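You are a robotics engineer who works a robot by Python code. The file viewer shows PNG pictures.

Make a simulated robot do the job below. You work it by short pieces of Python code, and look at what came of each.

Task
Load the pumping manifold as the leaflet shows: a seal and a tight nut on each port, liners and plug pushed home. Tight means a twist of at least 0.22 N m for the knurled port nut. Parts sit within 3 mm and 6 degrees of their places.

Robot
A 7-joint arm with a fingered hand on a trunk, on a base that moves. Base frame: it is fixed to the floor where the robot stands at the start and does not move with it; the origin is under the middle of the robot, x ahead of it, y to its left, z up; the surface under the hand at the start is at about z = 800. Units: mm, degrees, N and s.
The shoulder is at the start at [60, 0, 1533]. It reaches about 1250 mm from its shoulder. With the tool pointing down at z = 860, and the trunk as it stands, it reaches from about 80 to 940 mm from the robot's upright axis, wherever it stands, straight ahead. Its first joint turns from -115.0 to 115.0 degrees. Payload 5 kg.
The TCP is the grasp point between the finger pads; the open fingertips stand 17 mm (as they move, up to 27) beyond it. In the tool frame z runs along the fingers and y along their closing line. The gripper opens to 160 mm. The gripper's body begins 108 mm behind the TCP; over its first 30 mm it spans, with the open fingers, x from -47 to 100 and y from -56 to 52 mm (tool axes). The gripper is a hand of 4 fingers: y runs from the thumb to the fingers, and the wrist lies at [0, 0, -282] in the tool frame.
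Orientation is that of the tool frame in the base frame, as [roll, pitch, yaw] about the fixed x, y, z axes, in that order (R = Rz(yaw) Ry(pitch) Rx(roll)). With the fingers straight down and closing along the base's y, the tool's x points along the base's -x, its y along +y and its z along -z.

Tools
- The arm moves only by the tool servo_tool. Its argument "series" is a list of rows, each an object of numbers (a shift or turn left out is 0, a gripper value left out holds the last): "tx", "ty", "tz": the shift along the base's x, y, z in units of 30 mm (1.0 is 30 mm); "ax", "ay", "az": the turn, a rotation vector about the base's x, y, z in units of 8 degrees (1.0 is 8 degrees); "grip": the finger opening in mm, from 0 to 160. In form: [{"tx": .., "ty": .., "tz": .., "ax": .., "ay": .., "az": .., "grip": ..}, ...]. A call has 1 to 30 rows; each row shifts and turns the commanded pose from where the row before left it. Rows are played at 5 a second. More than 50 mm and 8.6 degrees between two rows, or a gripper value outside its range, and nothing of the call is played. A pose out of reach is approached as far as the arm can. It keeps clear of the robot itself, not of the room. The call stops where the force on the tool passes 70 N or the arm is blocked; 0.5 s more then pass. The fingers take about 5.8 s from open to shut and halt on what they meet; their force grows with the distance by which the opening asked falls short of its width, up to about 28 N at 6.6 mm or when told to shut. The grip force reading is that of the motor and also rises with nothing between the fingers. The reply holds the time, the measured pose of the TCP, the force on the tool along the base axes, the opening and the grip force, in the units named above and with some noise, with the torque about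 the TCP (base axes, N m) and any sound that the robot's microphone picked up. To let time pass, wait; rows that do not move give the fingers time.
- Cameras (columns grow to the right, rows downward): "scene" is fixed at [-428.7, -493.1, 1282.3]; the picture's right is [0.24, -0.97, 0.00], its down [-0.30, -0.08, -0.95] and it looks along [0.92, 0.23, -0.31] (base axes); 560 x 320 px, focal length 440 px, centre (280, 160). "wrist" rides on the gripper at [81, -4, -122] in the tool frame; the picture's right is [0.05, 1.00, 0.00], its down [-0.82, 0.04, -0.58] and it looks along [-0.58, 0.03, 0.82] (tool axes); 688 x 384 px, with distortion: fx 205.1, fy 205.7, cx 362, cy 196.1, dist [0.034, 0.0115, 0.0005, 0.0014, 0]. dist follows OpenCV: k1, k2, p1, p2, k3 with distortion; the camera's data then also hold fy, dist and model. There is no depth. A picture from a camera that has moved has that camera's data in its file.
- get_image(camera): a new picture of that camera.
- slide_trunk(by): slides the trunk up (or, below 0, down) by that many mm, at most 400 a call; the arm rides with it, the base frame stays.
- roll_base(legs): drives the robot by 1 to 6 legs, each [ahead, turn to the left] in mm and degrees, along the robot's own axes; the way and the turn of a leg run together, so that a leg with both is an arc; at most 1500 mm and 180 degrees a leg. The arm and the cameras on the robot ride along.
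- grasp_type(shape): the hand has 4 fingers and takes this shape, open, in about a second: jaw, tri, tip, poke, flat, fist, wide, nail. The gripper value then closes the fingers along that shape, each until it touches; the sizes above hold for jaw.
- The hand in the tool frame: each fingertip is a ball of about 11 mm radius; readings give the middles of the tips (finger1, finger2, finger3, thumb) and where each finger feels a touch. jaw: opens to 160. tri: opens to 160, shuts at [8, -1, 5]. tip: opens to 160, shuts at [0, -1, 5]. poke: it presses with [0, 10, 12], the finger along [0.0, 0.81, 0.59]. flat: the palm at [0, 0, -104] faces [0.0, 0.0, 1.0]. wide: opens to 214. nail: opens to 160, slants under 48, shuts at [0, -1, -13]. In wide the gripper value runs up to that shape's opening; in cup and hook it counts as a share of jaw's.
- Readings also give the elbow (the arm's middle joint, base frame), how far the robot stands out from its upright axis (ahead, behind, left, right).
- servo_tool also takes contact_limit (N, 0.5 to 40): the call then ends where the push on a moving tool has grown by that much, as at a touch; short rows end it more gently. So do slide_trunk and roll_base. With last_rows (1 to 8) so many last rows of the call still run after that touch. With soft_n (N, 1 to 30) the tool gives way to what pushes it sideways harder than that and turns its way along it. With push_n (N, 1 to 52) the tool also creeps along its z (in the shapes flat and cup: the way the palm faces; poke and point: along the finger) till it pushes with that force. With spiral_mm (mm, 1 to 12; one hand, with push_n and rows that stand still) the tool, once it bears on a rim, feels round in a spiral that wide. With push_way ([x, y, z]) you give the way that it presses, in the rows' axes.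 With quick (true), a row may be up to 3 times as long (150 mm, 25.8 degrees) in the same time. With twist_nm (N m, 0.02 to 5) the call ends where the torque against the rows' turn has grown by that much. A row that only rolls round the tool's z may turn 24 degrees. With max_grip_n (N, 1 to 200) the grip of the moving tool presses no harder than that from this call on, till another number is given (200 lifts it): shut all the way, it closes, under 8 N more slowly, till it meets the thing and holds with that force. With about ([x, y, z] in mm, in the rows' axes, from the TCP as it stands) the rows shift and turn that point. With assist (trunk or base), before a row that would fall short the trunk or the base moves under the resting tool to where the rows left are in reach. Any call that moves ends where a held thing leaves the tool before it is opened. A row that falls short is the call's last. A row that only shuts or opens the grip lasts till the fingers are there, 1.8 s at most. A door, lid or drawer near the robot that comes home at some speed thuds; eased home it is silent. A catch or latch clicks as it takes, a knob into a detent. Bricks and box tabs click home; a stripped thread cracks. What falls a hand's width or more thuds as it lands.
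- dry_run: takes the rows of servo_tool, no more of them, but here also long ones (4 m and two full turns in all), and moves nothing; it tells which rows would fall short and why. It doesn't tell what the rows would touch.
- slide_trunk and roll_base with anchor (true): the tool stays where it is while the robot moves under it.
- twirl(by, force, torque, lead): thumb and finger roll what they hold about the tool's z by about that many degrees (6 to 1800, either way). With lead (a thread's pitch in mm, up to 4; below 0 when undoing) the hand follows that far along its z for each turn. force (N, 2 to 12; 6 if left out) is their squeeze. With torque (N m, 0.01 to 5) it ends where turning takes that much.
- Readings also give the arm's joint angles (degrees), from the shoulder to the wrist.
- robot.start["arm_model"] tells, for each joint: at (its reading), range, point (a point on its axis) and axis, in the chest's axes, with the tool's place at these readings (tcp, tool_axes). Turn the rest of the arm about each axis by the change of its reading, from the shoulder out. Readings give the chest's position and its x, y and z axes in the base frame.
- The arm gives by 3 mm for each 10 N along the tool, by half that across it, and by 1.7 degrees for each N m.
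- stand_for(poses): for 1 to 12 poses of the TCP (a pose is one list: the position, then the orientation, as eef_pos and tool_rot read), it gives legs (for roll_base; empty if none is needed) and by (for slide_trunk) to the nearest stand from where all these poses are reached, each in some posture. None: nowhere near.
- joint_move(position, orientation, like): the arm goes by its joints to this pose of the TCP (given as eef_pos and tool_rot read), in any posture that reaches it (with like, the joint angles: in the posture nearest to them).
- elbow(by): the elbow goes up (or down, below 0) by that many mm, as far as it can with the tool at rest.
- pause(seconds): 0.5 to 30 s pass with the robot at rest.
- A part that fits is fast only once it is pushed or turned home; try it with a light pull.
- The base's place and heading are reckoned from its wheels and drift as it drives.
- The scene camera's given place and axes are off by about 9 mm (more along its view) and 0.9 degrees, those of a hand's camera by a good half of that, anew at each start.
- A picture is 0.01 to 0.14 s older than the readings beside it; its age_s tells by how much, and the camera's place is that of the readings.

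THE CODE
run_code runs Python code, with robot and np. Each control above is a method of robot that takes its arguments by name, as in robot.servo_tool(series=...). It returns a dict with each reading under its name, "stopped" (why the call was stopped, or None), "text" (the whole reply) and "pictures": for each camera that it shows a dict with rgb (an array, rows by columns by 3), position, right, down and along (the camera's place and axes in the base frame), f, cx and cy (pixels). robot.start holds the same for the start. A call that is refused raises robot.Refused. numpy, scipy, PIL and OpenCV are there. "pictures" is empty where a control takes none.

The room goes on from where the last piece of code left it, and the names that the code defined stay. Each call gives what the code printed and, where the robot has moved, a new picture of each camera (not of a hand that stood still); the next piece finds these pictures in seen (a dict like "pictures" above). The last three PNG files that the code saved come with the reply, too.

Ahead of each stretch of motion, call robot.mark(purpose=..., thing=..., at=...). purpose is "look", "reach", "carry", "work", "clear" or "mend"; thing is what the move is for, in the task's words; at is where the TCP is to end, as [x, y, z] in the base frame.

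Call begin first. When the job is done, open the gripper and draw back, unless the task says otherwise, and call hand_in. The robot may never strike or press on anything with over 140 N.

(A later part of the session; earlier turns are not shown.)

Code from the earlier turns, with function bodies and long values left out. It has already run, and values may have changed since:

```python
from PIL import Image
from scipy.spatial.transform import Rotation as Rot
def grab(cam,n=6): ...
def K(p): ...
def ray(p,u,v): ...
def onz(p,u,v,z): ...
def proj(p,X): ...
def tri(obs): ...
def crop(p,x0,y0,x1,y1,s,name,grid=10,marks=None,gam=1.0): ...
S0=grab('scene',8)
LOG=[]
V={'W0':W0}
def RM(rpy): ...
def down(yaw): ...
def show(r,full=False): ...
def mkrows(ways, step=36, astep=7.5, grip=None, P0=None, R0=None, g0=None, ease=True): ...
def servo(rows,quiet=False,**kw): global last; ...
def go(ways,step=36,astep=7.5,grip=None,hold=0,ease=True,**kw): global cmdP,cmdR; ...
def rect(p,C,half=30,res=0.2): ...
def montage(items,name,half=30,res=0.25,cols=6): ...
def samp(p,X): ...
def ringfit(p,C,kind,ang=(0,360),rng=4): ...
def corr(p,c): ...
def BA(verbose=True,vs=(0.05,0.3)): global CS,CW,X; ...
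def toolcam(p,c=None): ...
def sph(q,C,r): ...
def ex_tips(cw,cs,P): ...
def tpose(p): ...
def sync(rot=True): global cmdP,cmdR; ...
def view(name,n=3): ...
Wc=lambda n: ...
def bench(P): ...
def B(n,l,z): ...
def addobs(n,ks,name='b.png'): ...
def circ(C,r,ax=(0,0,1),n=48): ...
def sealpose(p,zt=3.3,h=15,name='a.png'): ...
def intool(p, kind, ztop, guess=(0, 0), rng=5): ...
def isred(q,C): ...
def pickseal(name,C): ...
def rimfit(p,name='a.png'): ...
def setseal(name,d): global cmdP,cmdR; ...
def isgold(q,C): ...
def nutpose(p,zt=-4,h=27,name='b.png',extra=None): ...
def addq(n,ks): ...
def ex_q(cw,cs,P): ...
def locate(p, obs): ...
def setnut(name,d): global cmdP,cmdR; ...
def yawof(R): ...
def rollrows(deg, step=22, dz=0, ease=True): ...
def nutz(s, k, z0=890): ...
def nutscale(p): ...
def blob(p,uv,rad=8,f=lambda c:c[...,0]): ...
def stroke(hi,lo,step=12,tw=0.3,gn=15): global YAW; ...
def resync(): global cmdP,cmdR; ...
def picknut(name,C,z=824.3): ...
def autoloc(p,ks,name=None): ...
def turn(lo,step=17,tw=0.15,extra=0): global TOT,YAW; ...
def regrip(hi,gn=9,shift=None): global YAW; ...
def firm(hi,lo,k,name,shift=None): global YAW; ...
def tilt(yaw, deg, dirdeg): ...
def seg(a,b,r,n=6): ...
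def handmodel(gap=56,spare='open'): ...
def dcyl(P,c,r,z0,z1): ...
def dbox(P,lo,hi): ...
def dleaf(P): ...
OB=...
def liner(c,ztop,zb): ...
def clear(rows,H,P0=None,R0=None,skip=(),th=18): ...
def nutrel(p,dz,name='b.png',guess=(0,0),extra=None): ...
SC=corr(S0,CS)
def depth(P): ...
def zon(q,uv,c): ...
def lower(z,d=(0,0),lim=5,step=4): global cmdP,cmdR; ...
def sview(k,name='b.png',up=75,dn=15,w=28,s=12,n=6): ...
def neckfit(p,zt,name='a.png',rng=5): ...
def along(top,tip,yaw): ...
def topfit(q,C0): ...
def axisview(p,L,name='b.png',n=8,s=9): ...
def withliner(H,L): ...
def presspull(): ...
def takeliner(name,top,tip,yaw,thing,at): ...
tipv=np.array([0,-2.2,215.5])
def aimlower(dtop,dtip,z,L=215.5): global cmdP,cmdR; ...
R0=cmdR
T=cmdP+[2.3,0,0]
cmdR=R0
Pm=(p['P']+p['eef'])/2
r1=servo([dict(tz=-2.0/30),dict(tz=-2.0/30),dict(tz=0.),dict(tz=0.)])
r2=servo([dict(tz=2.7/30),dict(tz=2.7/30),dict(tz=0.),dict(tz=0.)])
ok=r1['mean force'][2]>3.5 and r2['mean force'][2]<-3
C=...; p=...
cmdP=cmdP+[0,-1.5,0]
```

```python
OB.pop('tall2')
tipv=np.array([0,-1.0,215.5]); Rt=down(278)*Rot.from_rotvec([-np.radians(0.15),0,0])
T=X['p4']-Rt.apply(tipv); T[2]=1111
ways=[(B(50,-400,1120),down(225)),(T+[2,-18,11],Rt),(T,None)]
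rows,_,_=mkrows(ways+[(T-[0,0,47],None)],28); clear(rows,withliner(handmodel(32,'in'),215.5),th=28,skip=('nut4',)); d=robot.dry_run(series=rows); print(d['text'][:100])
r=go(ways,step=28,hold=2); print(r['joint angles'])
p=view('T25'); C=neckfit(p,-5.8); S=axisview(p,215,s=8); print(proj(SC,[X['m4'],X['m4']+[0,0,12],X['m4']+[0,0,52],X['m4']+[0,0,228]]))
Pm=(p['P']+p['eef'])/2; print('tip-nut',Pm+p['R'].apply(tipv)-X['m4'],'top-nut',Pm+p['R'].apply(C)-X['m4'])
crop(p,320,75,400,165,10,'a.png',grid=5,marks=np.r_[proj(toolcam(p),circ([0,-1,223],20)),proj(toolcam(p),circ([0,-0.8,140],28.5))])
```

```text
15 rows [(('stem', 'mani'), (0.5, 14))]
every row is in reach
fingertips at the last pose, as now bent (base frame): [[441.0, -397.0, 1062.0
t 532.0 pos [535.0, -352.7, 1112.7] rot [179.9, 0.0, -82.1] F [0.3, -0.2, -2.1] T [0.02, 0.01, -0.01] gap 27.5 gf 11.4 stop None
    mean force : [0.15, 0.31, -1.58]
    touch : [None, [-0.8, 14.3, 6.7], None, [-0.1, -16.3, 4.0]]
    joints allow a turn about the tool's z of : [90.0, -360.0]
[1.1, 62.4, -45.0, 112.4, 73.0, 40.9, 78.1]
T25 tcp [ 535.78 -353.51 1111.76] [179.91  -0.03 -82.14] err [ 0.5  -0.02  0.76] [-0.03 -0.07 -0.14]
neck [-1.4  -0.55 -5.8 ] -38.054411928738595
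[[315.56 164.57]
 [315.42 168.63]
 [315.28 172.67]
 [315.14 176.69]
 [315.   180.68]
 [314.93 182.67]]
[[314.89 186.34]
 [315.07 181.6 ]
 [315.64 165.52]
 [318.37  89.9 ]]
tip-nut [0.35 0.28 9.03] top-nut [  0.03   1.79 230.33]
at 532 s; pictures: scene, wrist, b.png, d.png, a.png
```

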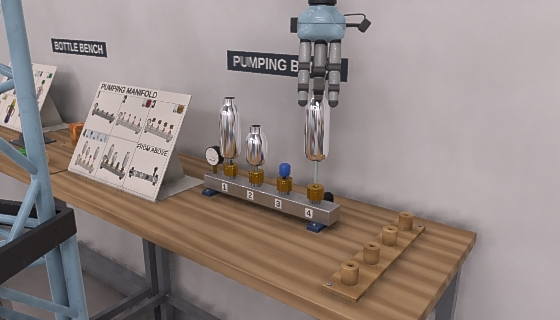

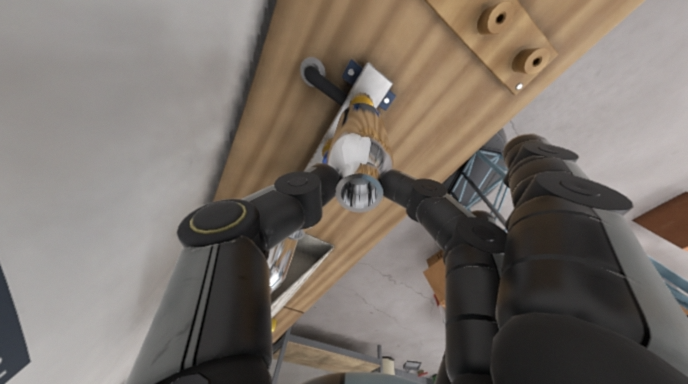

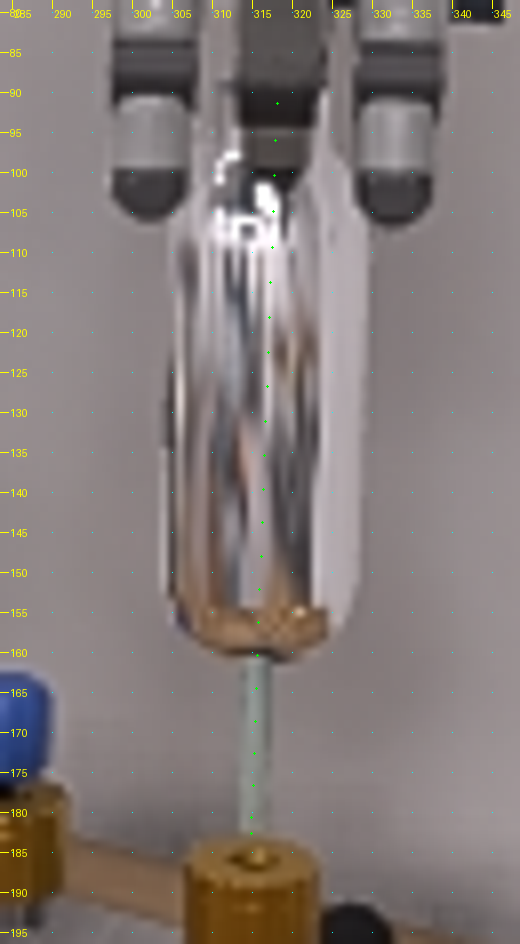

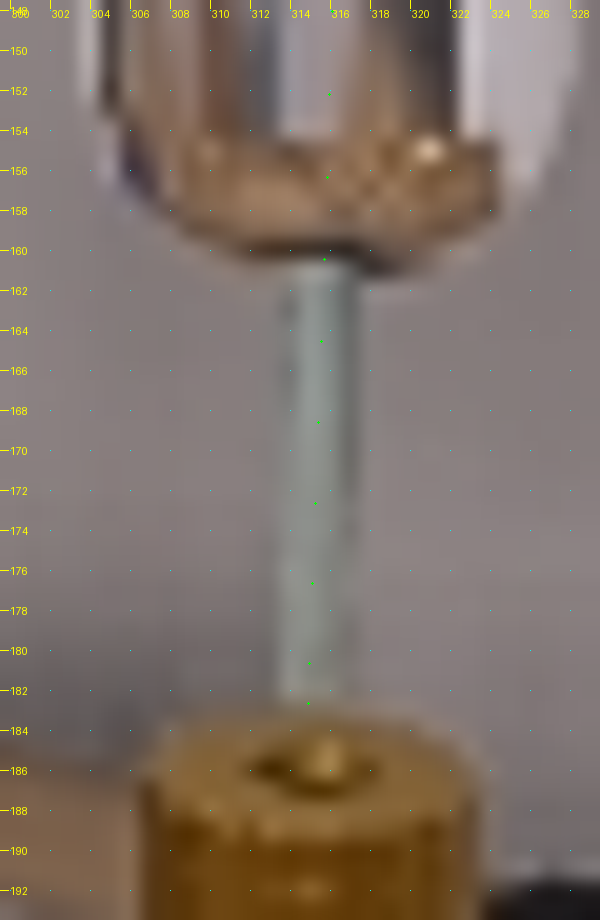

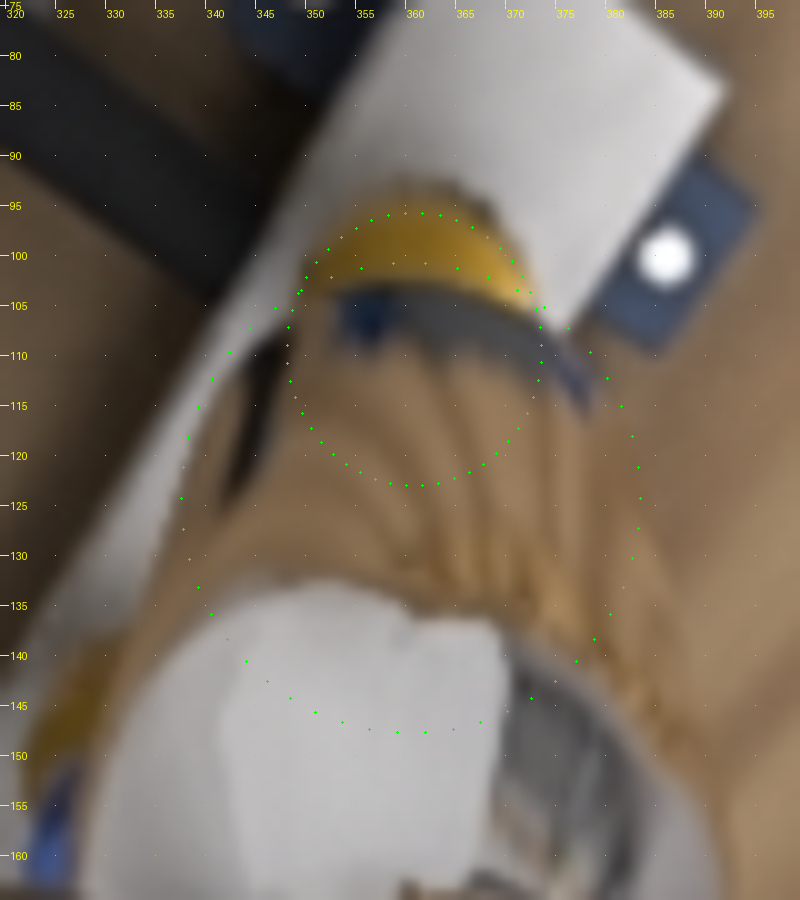

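```python
robot.mark(purpose='work',thing='tall liner',at=[536,-353,1062])
r=lower(1057,lim=4.2,step=3.5)
p=view('T27'); C=neckfit(p,-5.8); S=sview('m4',up=95,s=8)
Pm=(p['P']+p['eef'])/2; print('tip-nut',Pm+p['R'].apply(tipv)-X['m4'],'top-nut',Pm+p['R'].apply(C)-X['m4'])
```

```text
t 535.8 pos [536.0, -353.8, 1065.1] rot [179.8, 0.1, -82.2] F [-0.5, -1.6, -0.8] T [-0.04, 0.04, -0.01] gap 27.4 gf 11.7 stop stopped in row 16: the force on the tool changed by as much as was asked; the commanded pose now lies on the row's line, as far along as the tool got
    touch : [None, [0.8, 15.8, 7.8], None, [-0.1, -15.4, 4.3]]
    joints allow a turn about the tool's z of : [100.0, -360.0]
    heard : snap
    stopped in row 16 : the force on the tool changed by as much as was asked; the commanded pose now lies on the row's line, as far along as the tool got
T27 tcp [ 535.34 -354.26 1064.44] [179.84  -0.05 -82.15] err [ 0.06 -0.78 -0.66] [-0.05  0.   -0.15]
neck [-1.47 -0.25 -5.8 ] -46.95343497646924
tip-nut [  0.37  -0.75 -38.43] top-nut [  0.01   0.89 182.87]
at 536 s; pictures: scene, wrist, a.png, b.png
```

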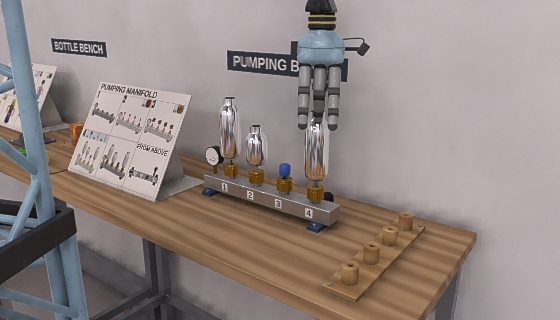

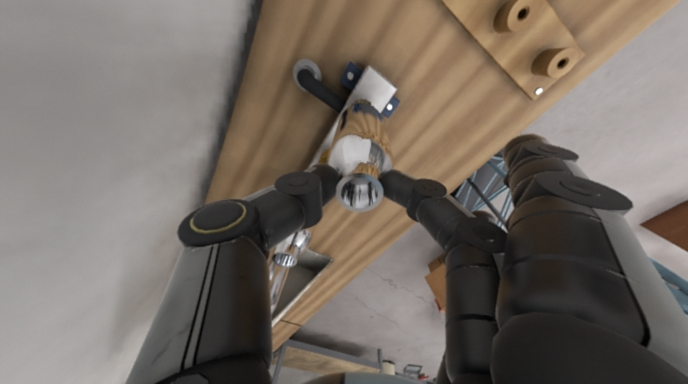

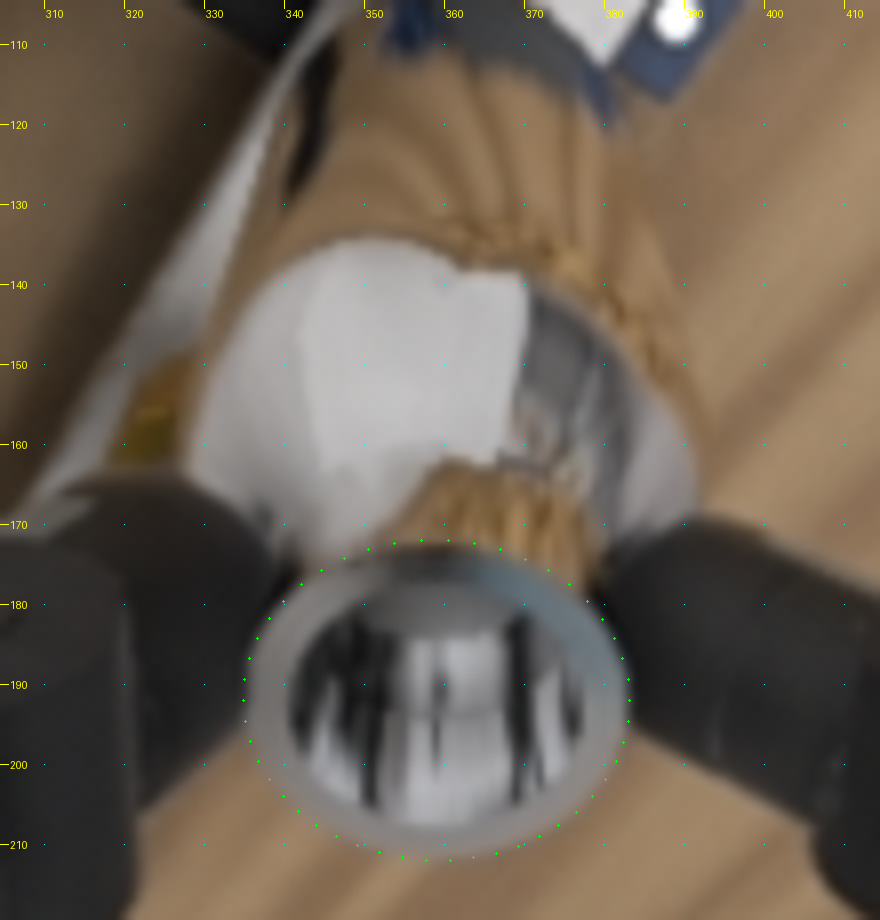

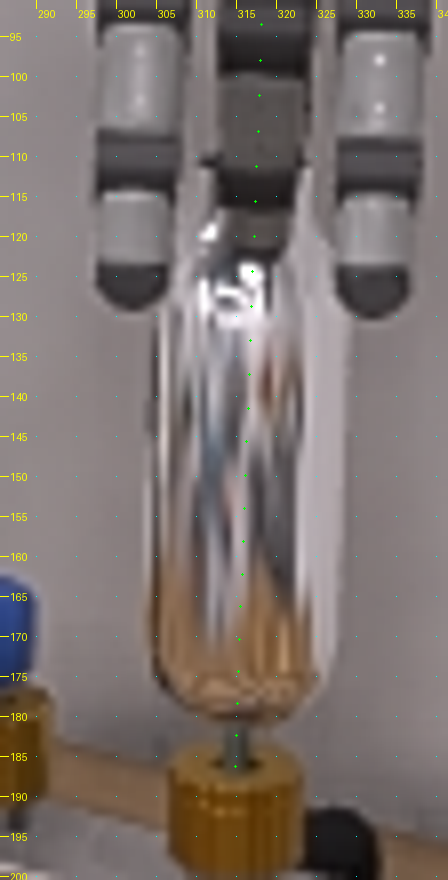

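```python
r1=servo([dict(tz=-2.0/30),dict(tz=-2.0/30),dict(tz=0.),dict(tz=0.)])
r2=servo([dict(tz=2.8/30),dict(tz=2.8/30),dict(tz=0.),dict(tz=0.)])
ok=r1['mean force'][2]>3.5 and r2['mean force'][2]<-3; print(ok)
if ok:
    robot.mark(purpose='clear',thing='tall liner',at=[455,-410,1170])
    r=servo([dict(grip=50)]); resync()
    r=go([(cmdP+[0,0,45],None),([455,-410,1170],None)],grip=90,hold=1)
    p=view('END'); S=grab('scene',8)
    tops=[np.r_[X['p1'][:2],1068.5],np.r_[X['p2'][:2],1008.5],np.r_[X['p3'][:2],923],np.r_[X['p4'][:2],1068.5]]
    crop(S,190,85,350,235,7,'a.png',marks=proj(SC,tops))
    crop(V['W7'],260,230,460,380,5,'b.png',grid=0); Image.open('b.png').rotate(180).save('b.png')
    d=dict(S); d['rgb']=np.abs(S['rgb']-S0['rgb'])*3; crop(d,0,60,480,320,3,'c.png',grid=0)
    print([(l['t'],l['heard']) for l in LOG if 'heard' in l]); print([nutz(S,'p%d'%i)[1] for i in (1,2,3,4)])
```

```text
t 536.6 pos [535.8, -353.8, 1064.6] rot [179.8, 0.0, -82.2] F [-0.8, -2.7, 8.3] T [0.02, 0.12, 0.01] gap 27.9 gf 12.0 stop None
    mean force : [-0.27, -2.16, 7.75]
    touch : [None, [-0.8, 16.8, 11.3], None, [-0.1, -16.3, 4.5]]
    joints allow a turn about the tool's z of : [100.0, -360.0]
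t 537.5 pos [534.4, -354.4, 1063.9] rot [179.8, 0.1, -82.2] F [1.1, -2.7, -6.3] T [0.0, 0.02, 0.0] gap 27.2 gf 11.6 stop None
    mean force : [0.19, -2.91, -5.82]
    touch : [None, [-0.2, 14.9, 6.6], None, [-0.3, -15.9, 4.3]]
    joints allow a turn about the tool's z of : [100.0, -360.0]
True
t 540.0 pos [534.7, -354.8, 1063.4] rot [179.9, 0.1, -82.2] F [-0.5, 0.3, -0.4] T [-0.03, -0.02, -0.02] gap 50.4 gf 0.0 stop None
    mean force : [-0.39, -0.37, -0.05]
    joints allow a turn about the tool's z of : [100.0, -360.0]
t 542.0 pos [455.5, -408.6, 1171.7] rot [179.9, 0.1, -82.2] F [-0.2, 0.0, 0.5] T [-0.01, 0.02, 0.02] gap 88.7 gf 0.1 stop None
    joints allow a turn about the tool's z of : [100.0, -360.0]
END tcp [ 456.6  -409.21 1171.32] [179.97   0.09 -82.24] err [1.6  0.79 1.32] [ 0.06 -0.05 -0.07]
[(469.7, 'snap'), (492.0, 'snap'), (514.6, 'snap'), (535.8, 'snap')]
[888.43, 888.03, 887.83, 887.57]
at 542 s; pictures: scene, wrist, a.png, b.png, c.png
```

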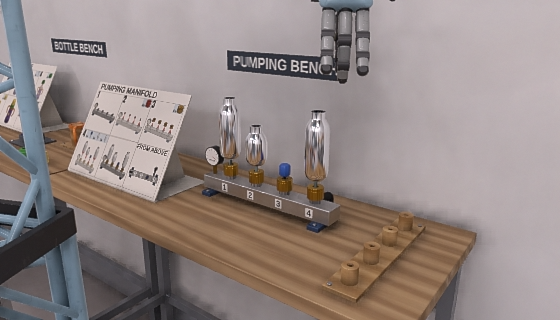

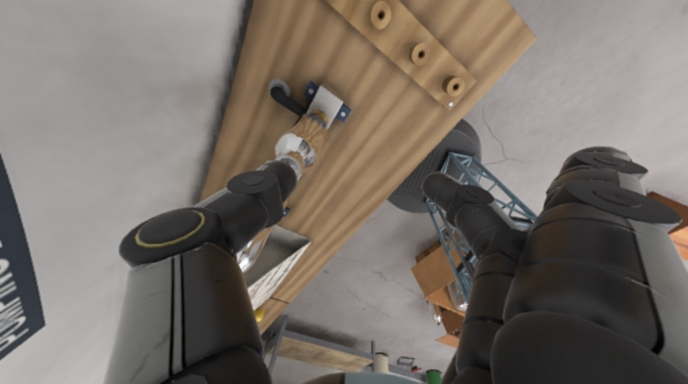

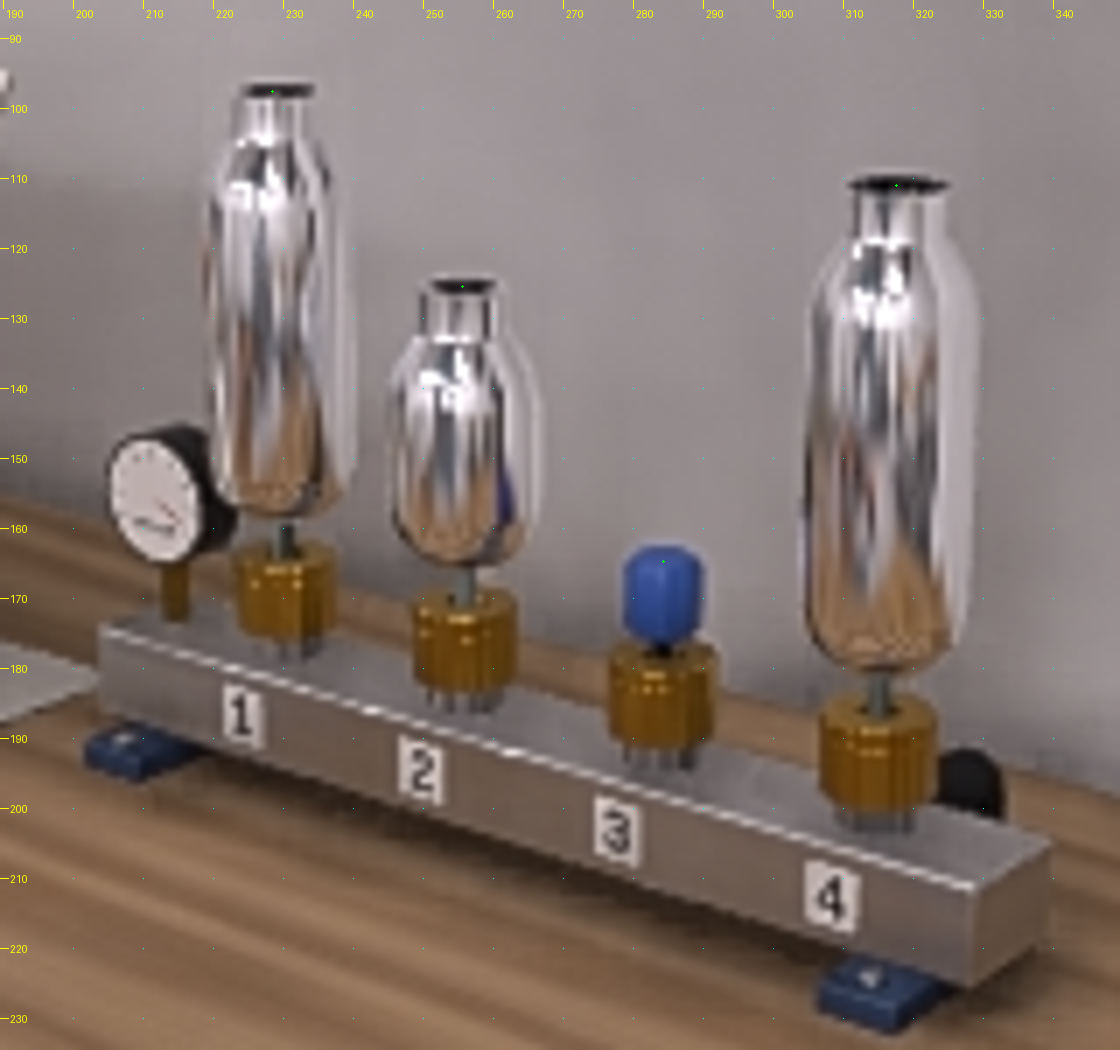

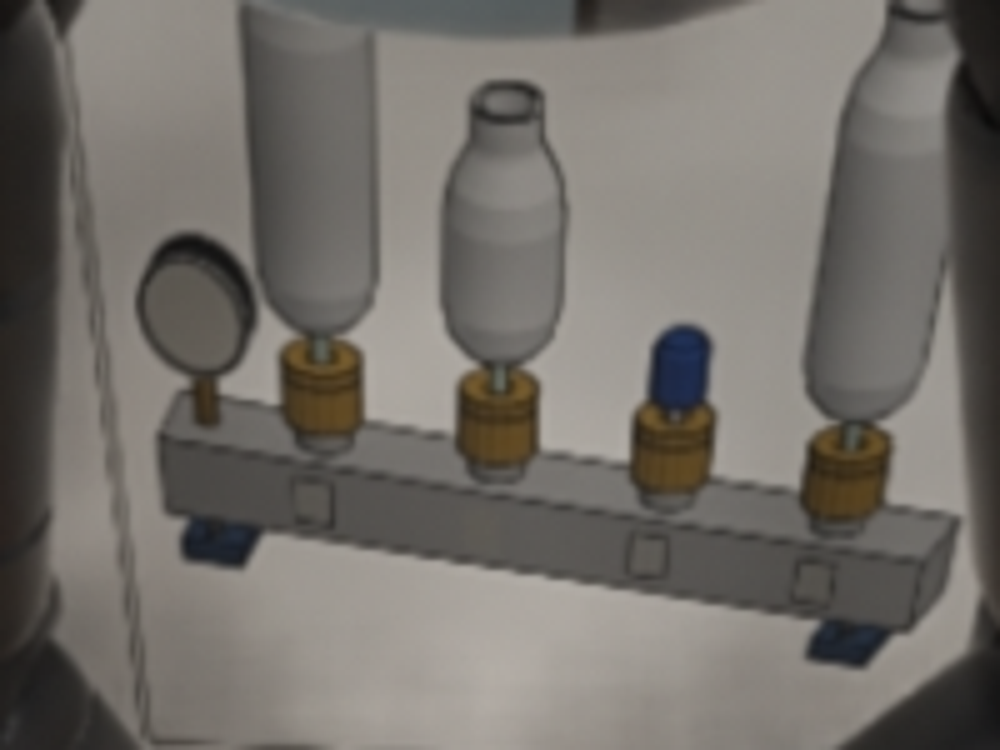

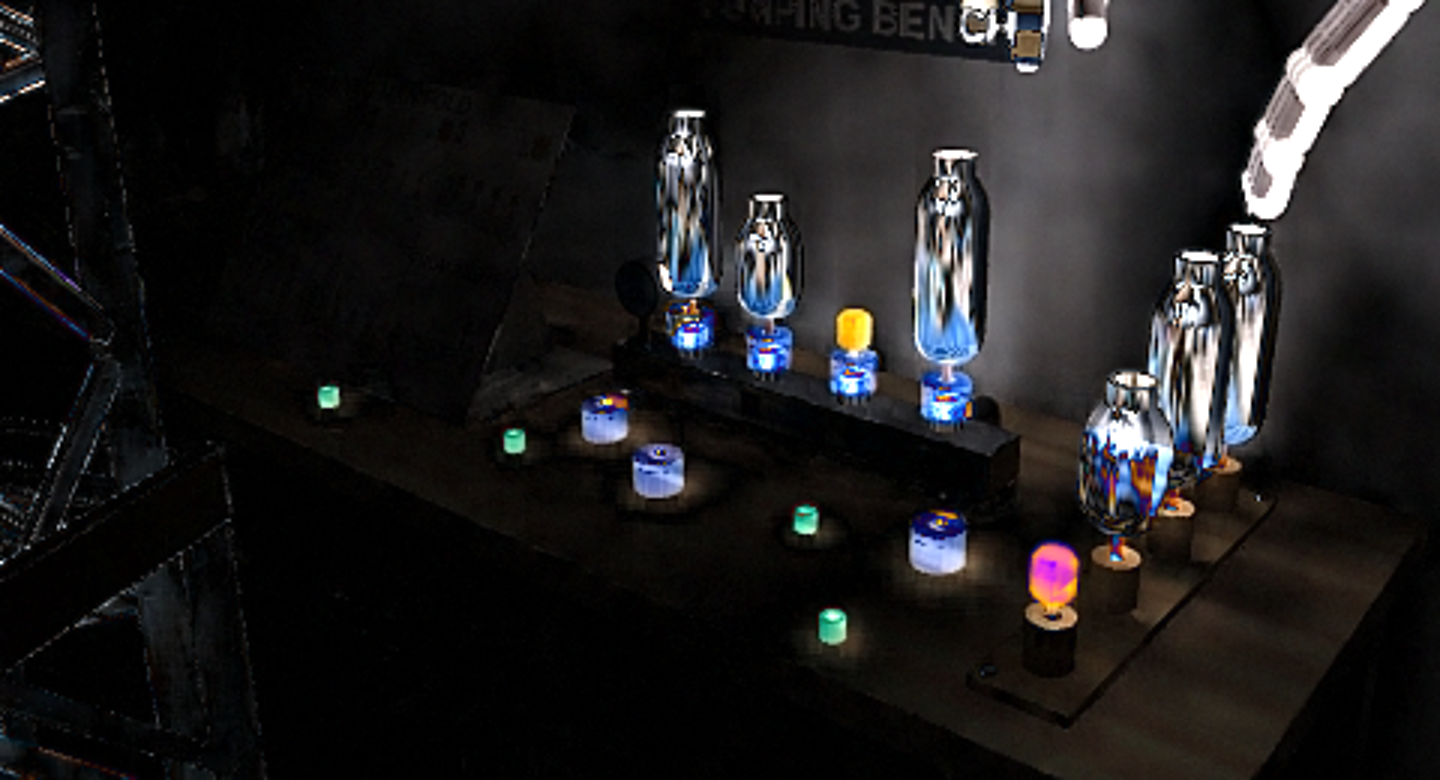

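Request:
hand_in()

```text
Handed in.
```

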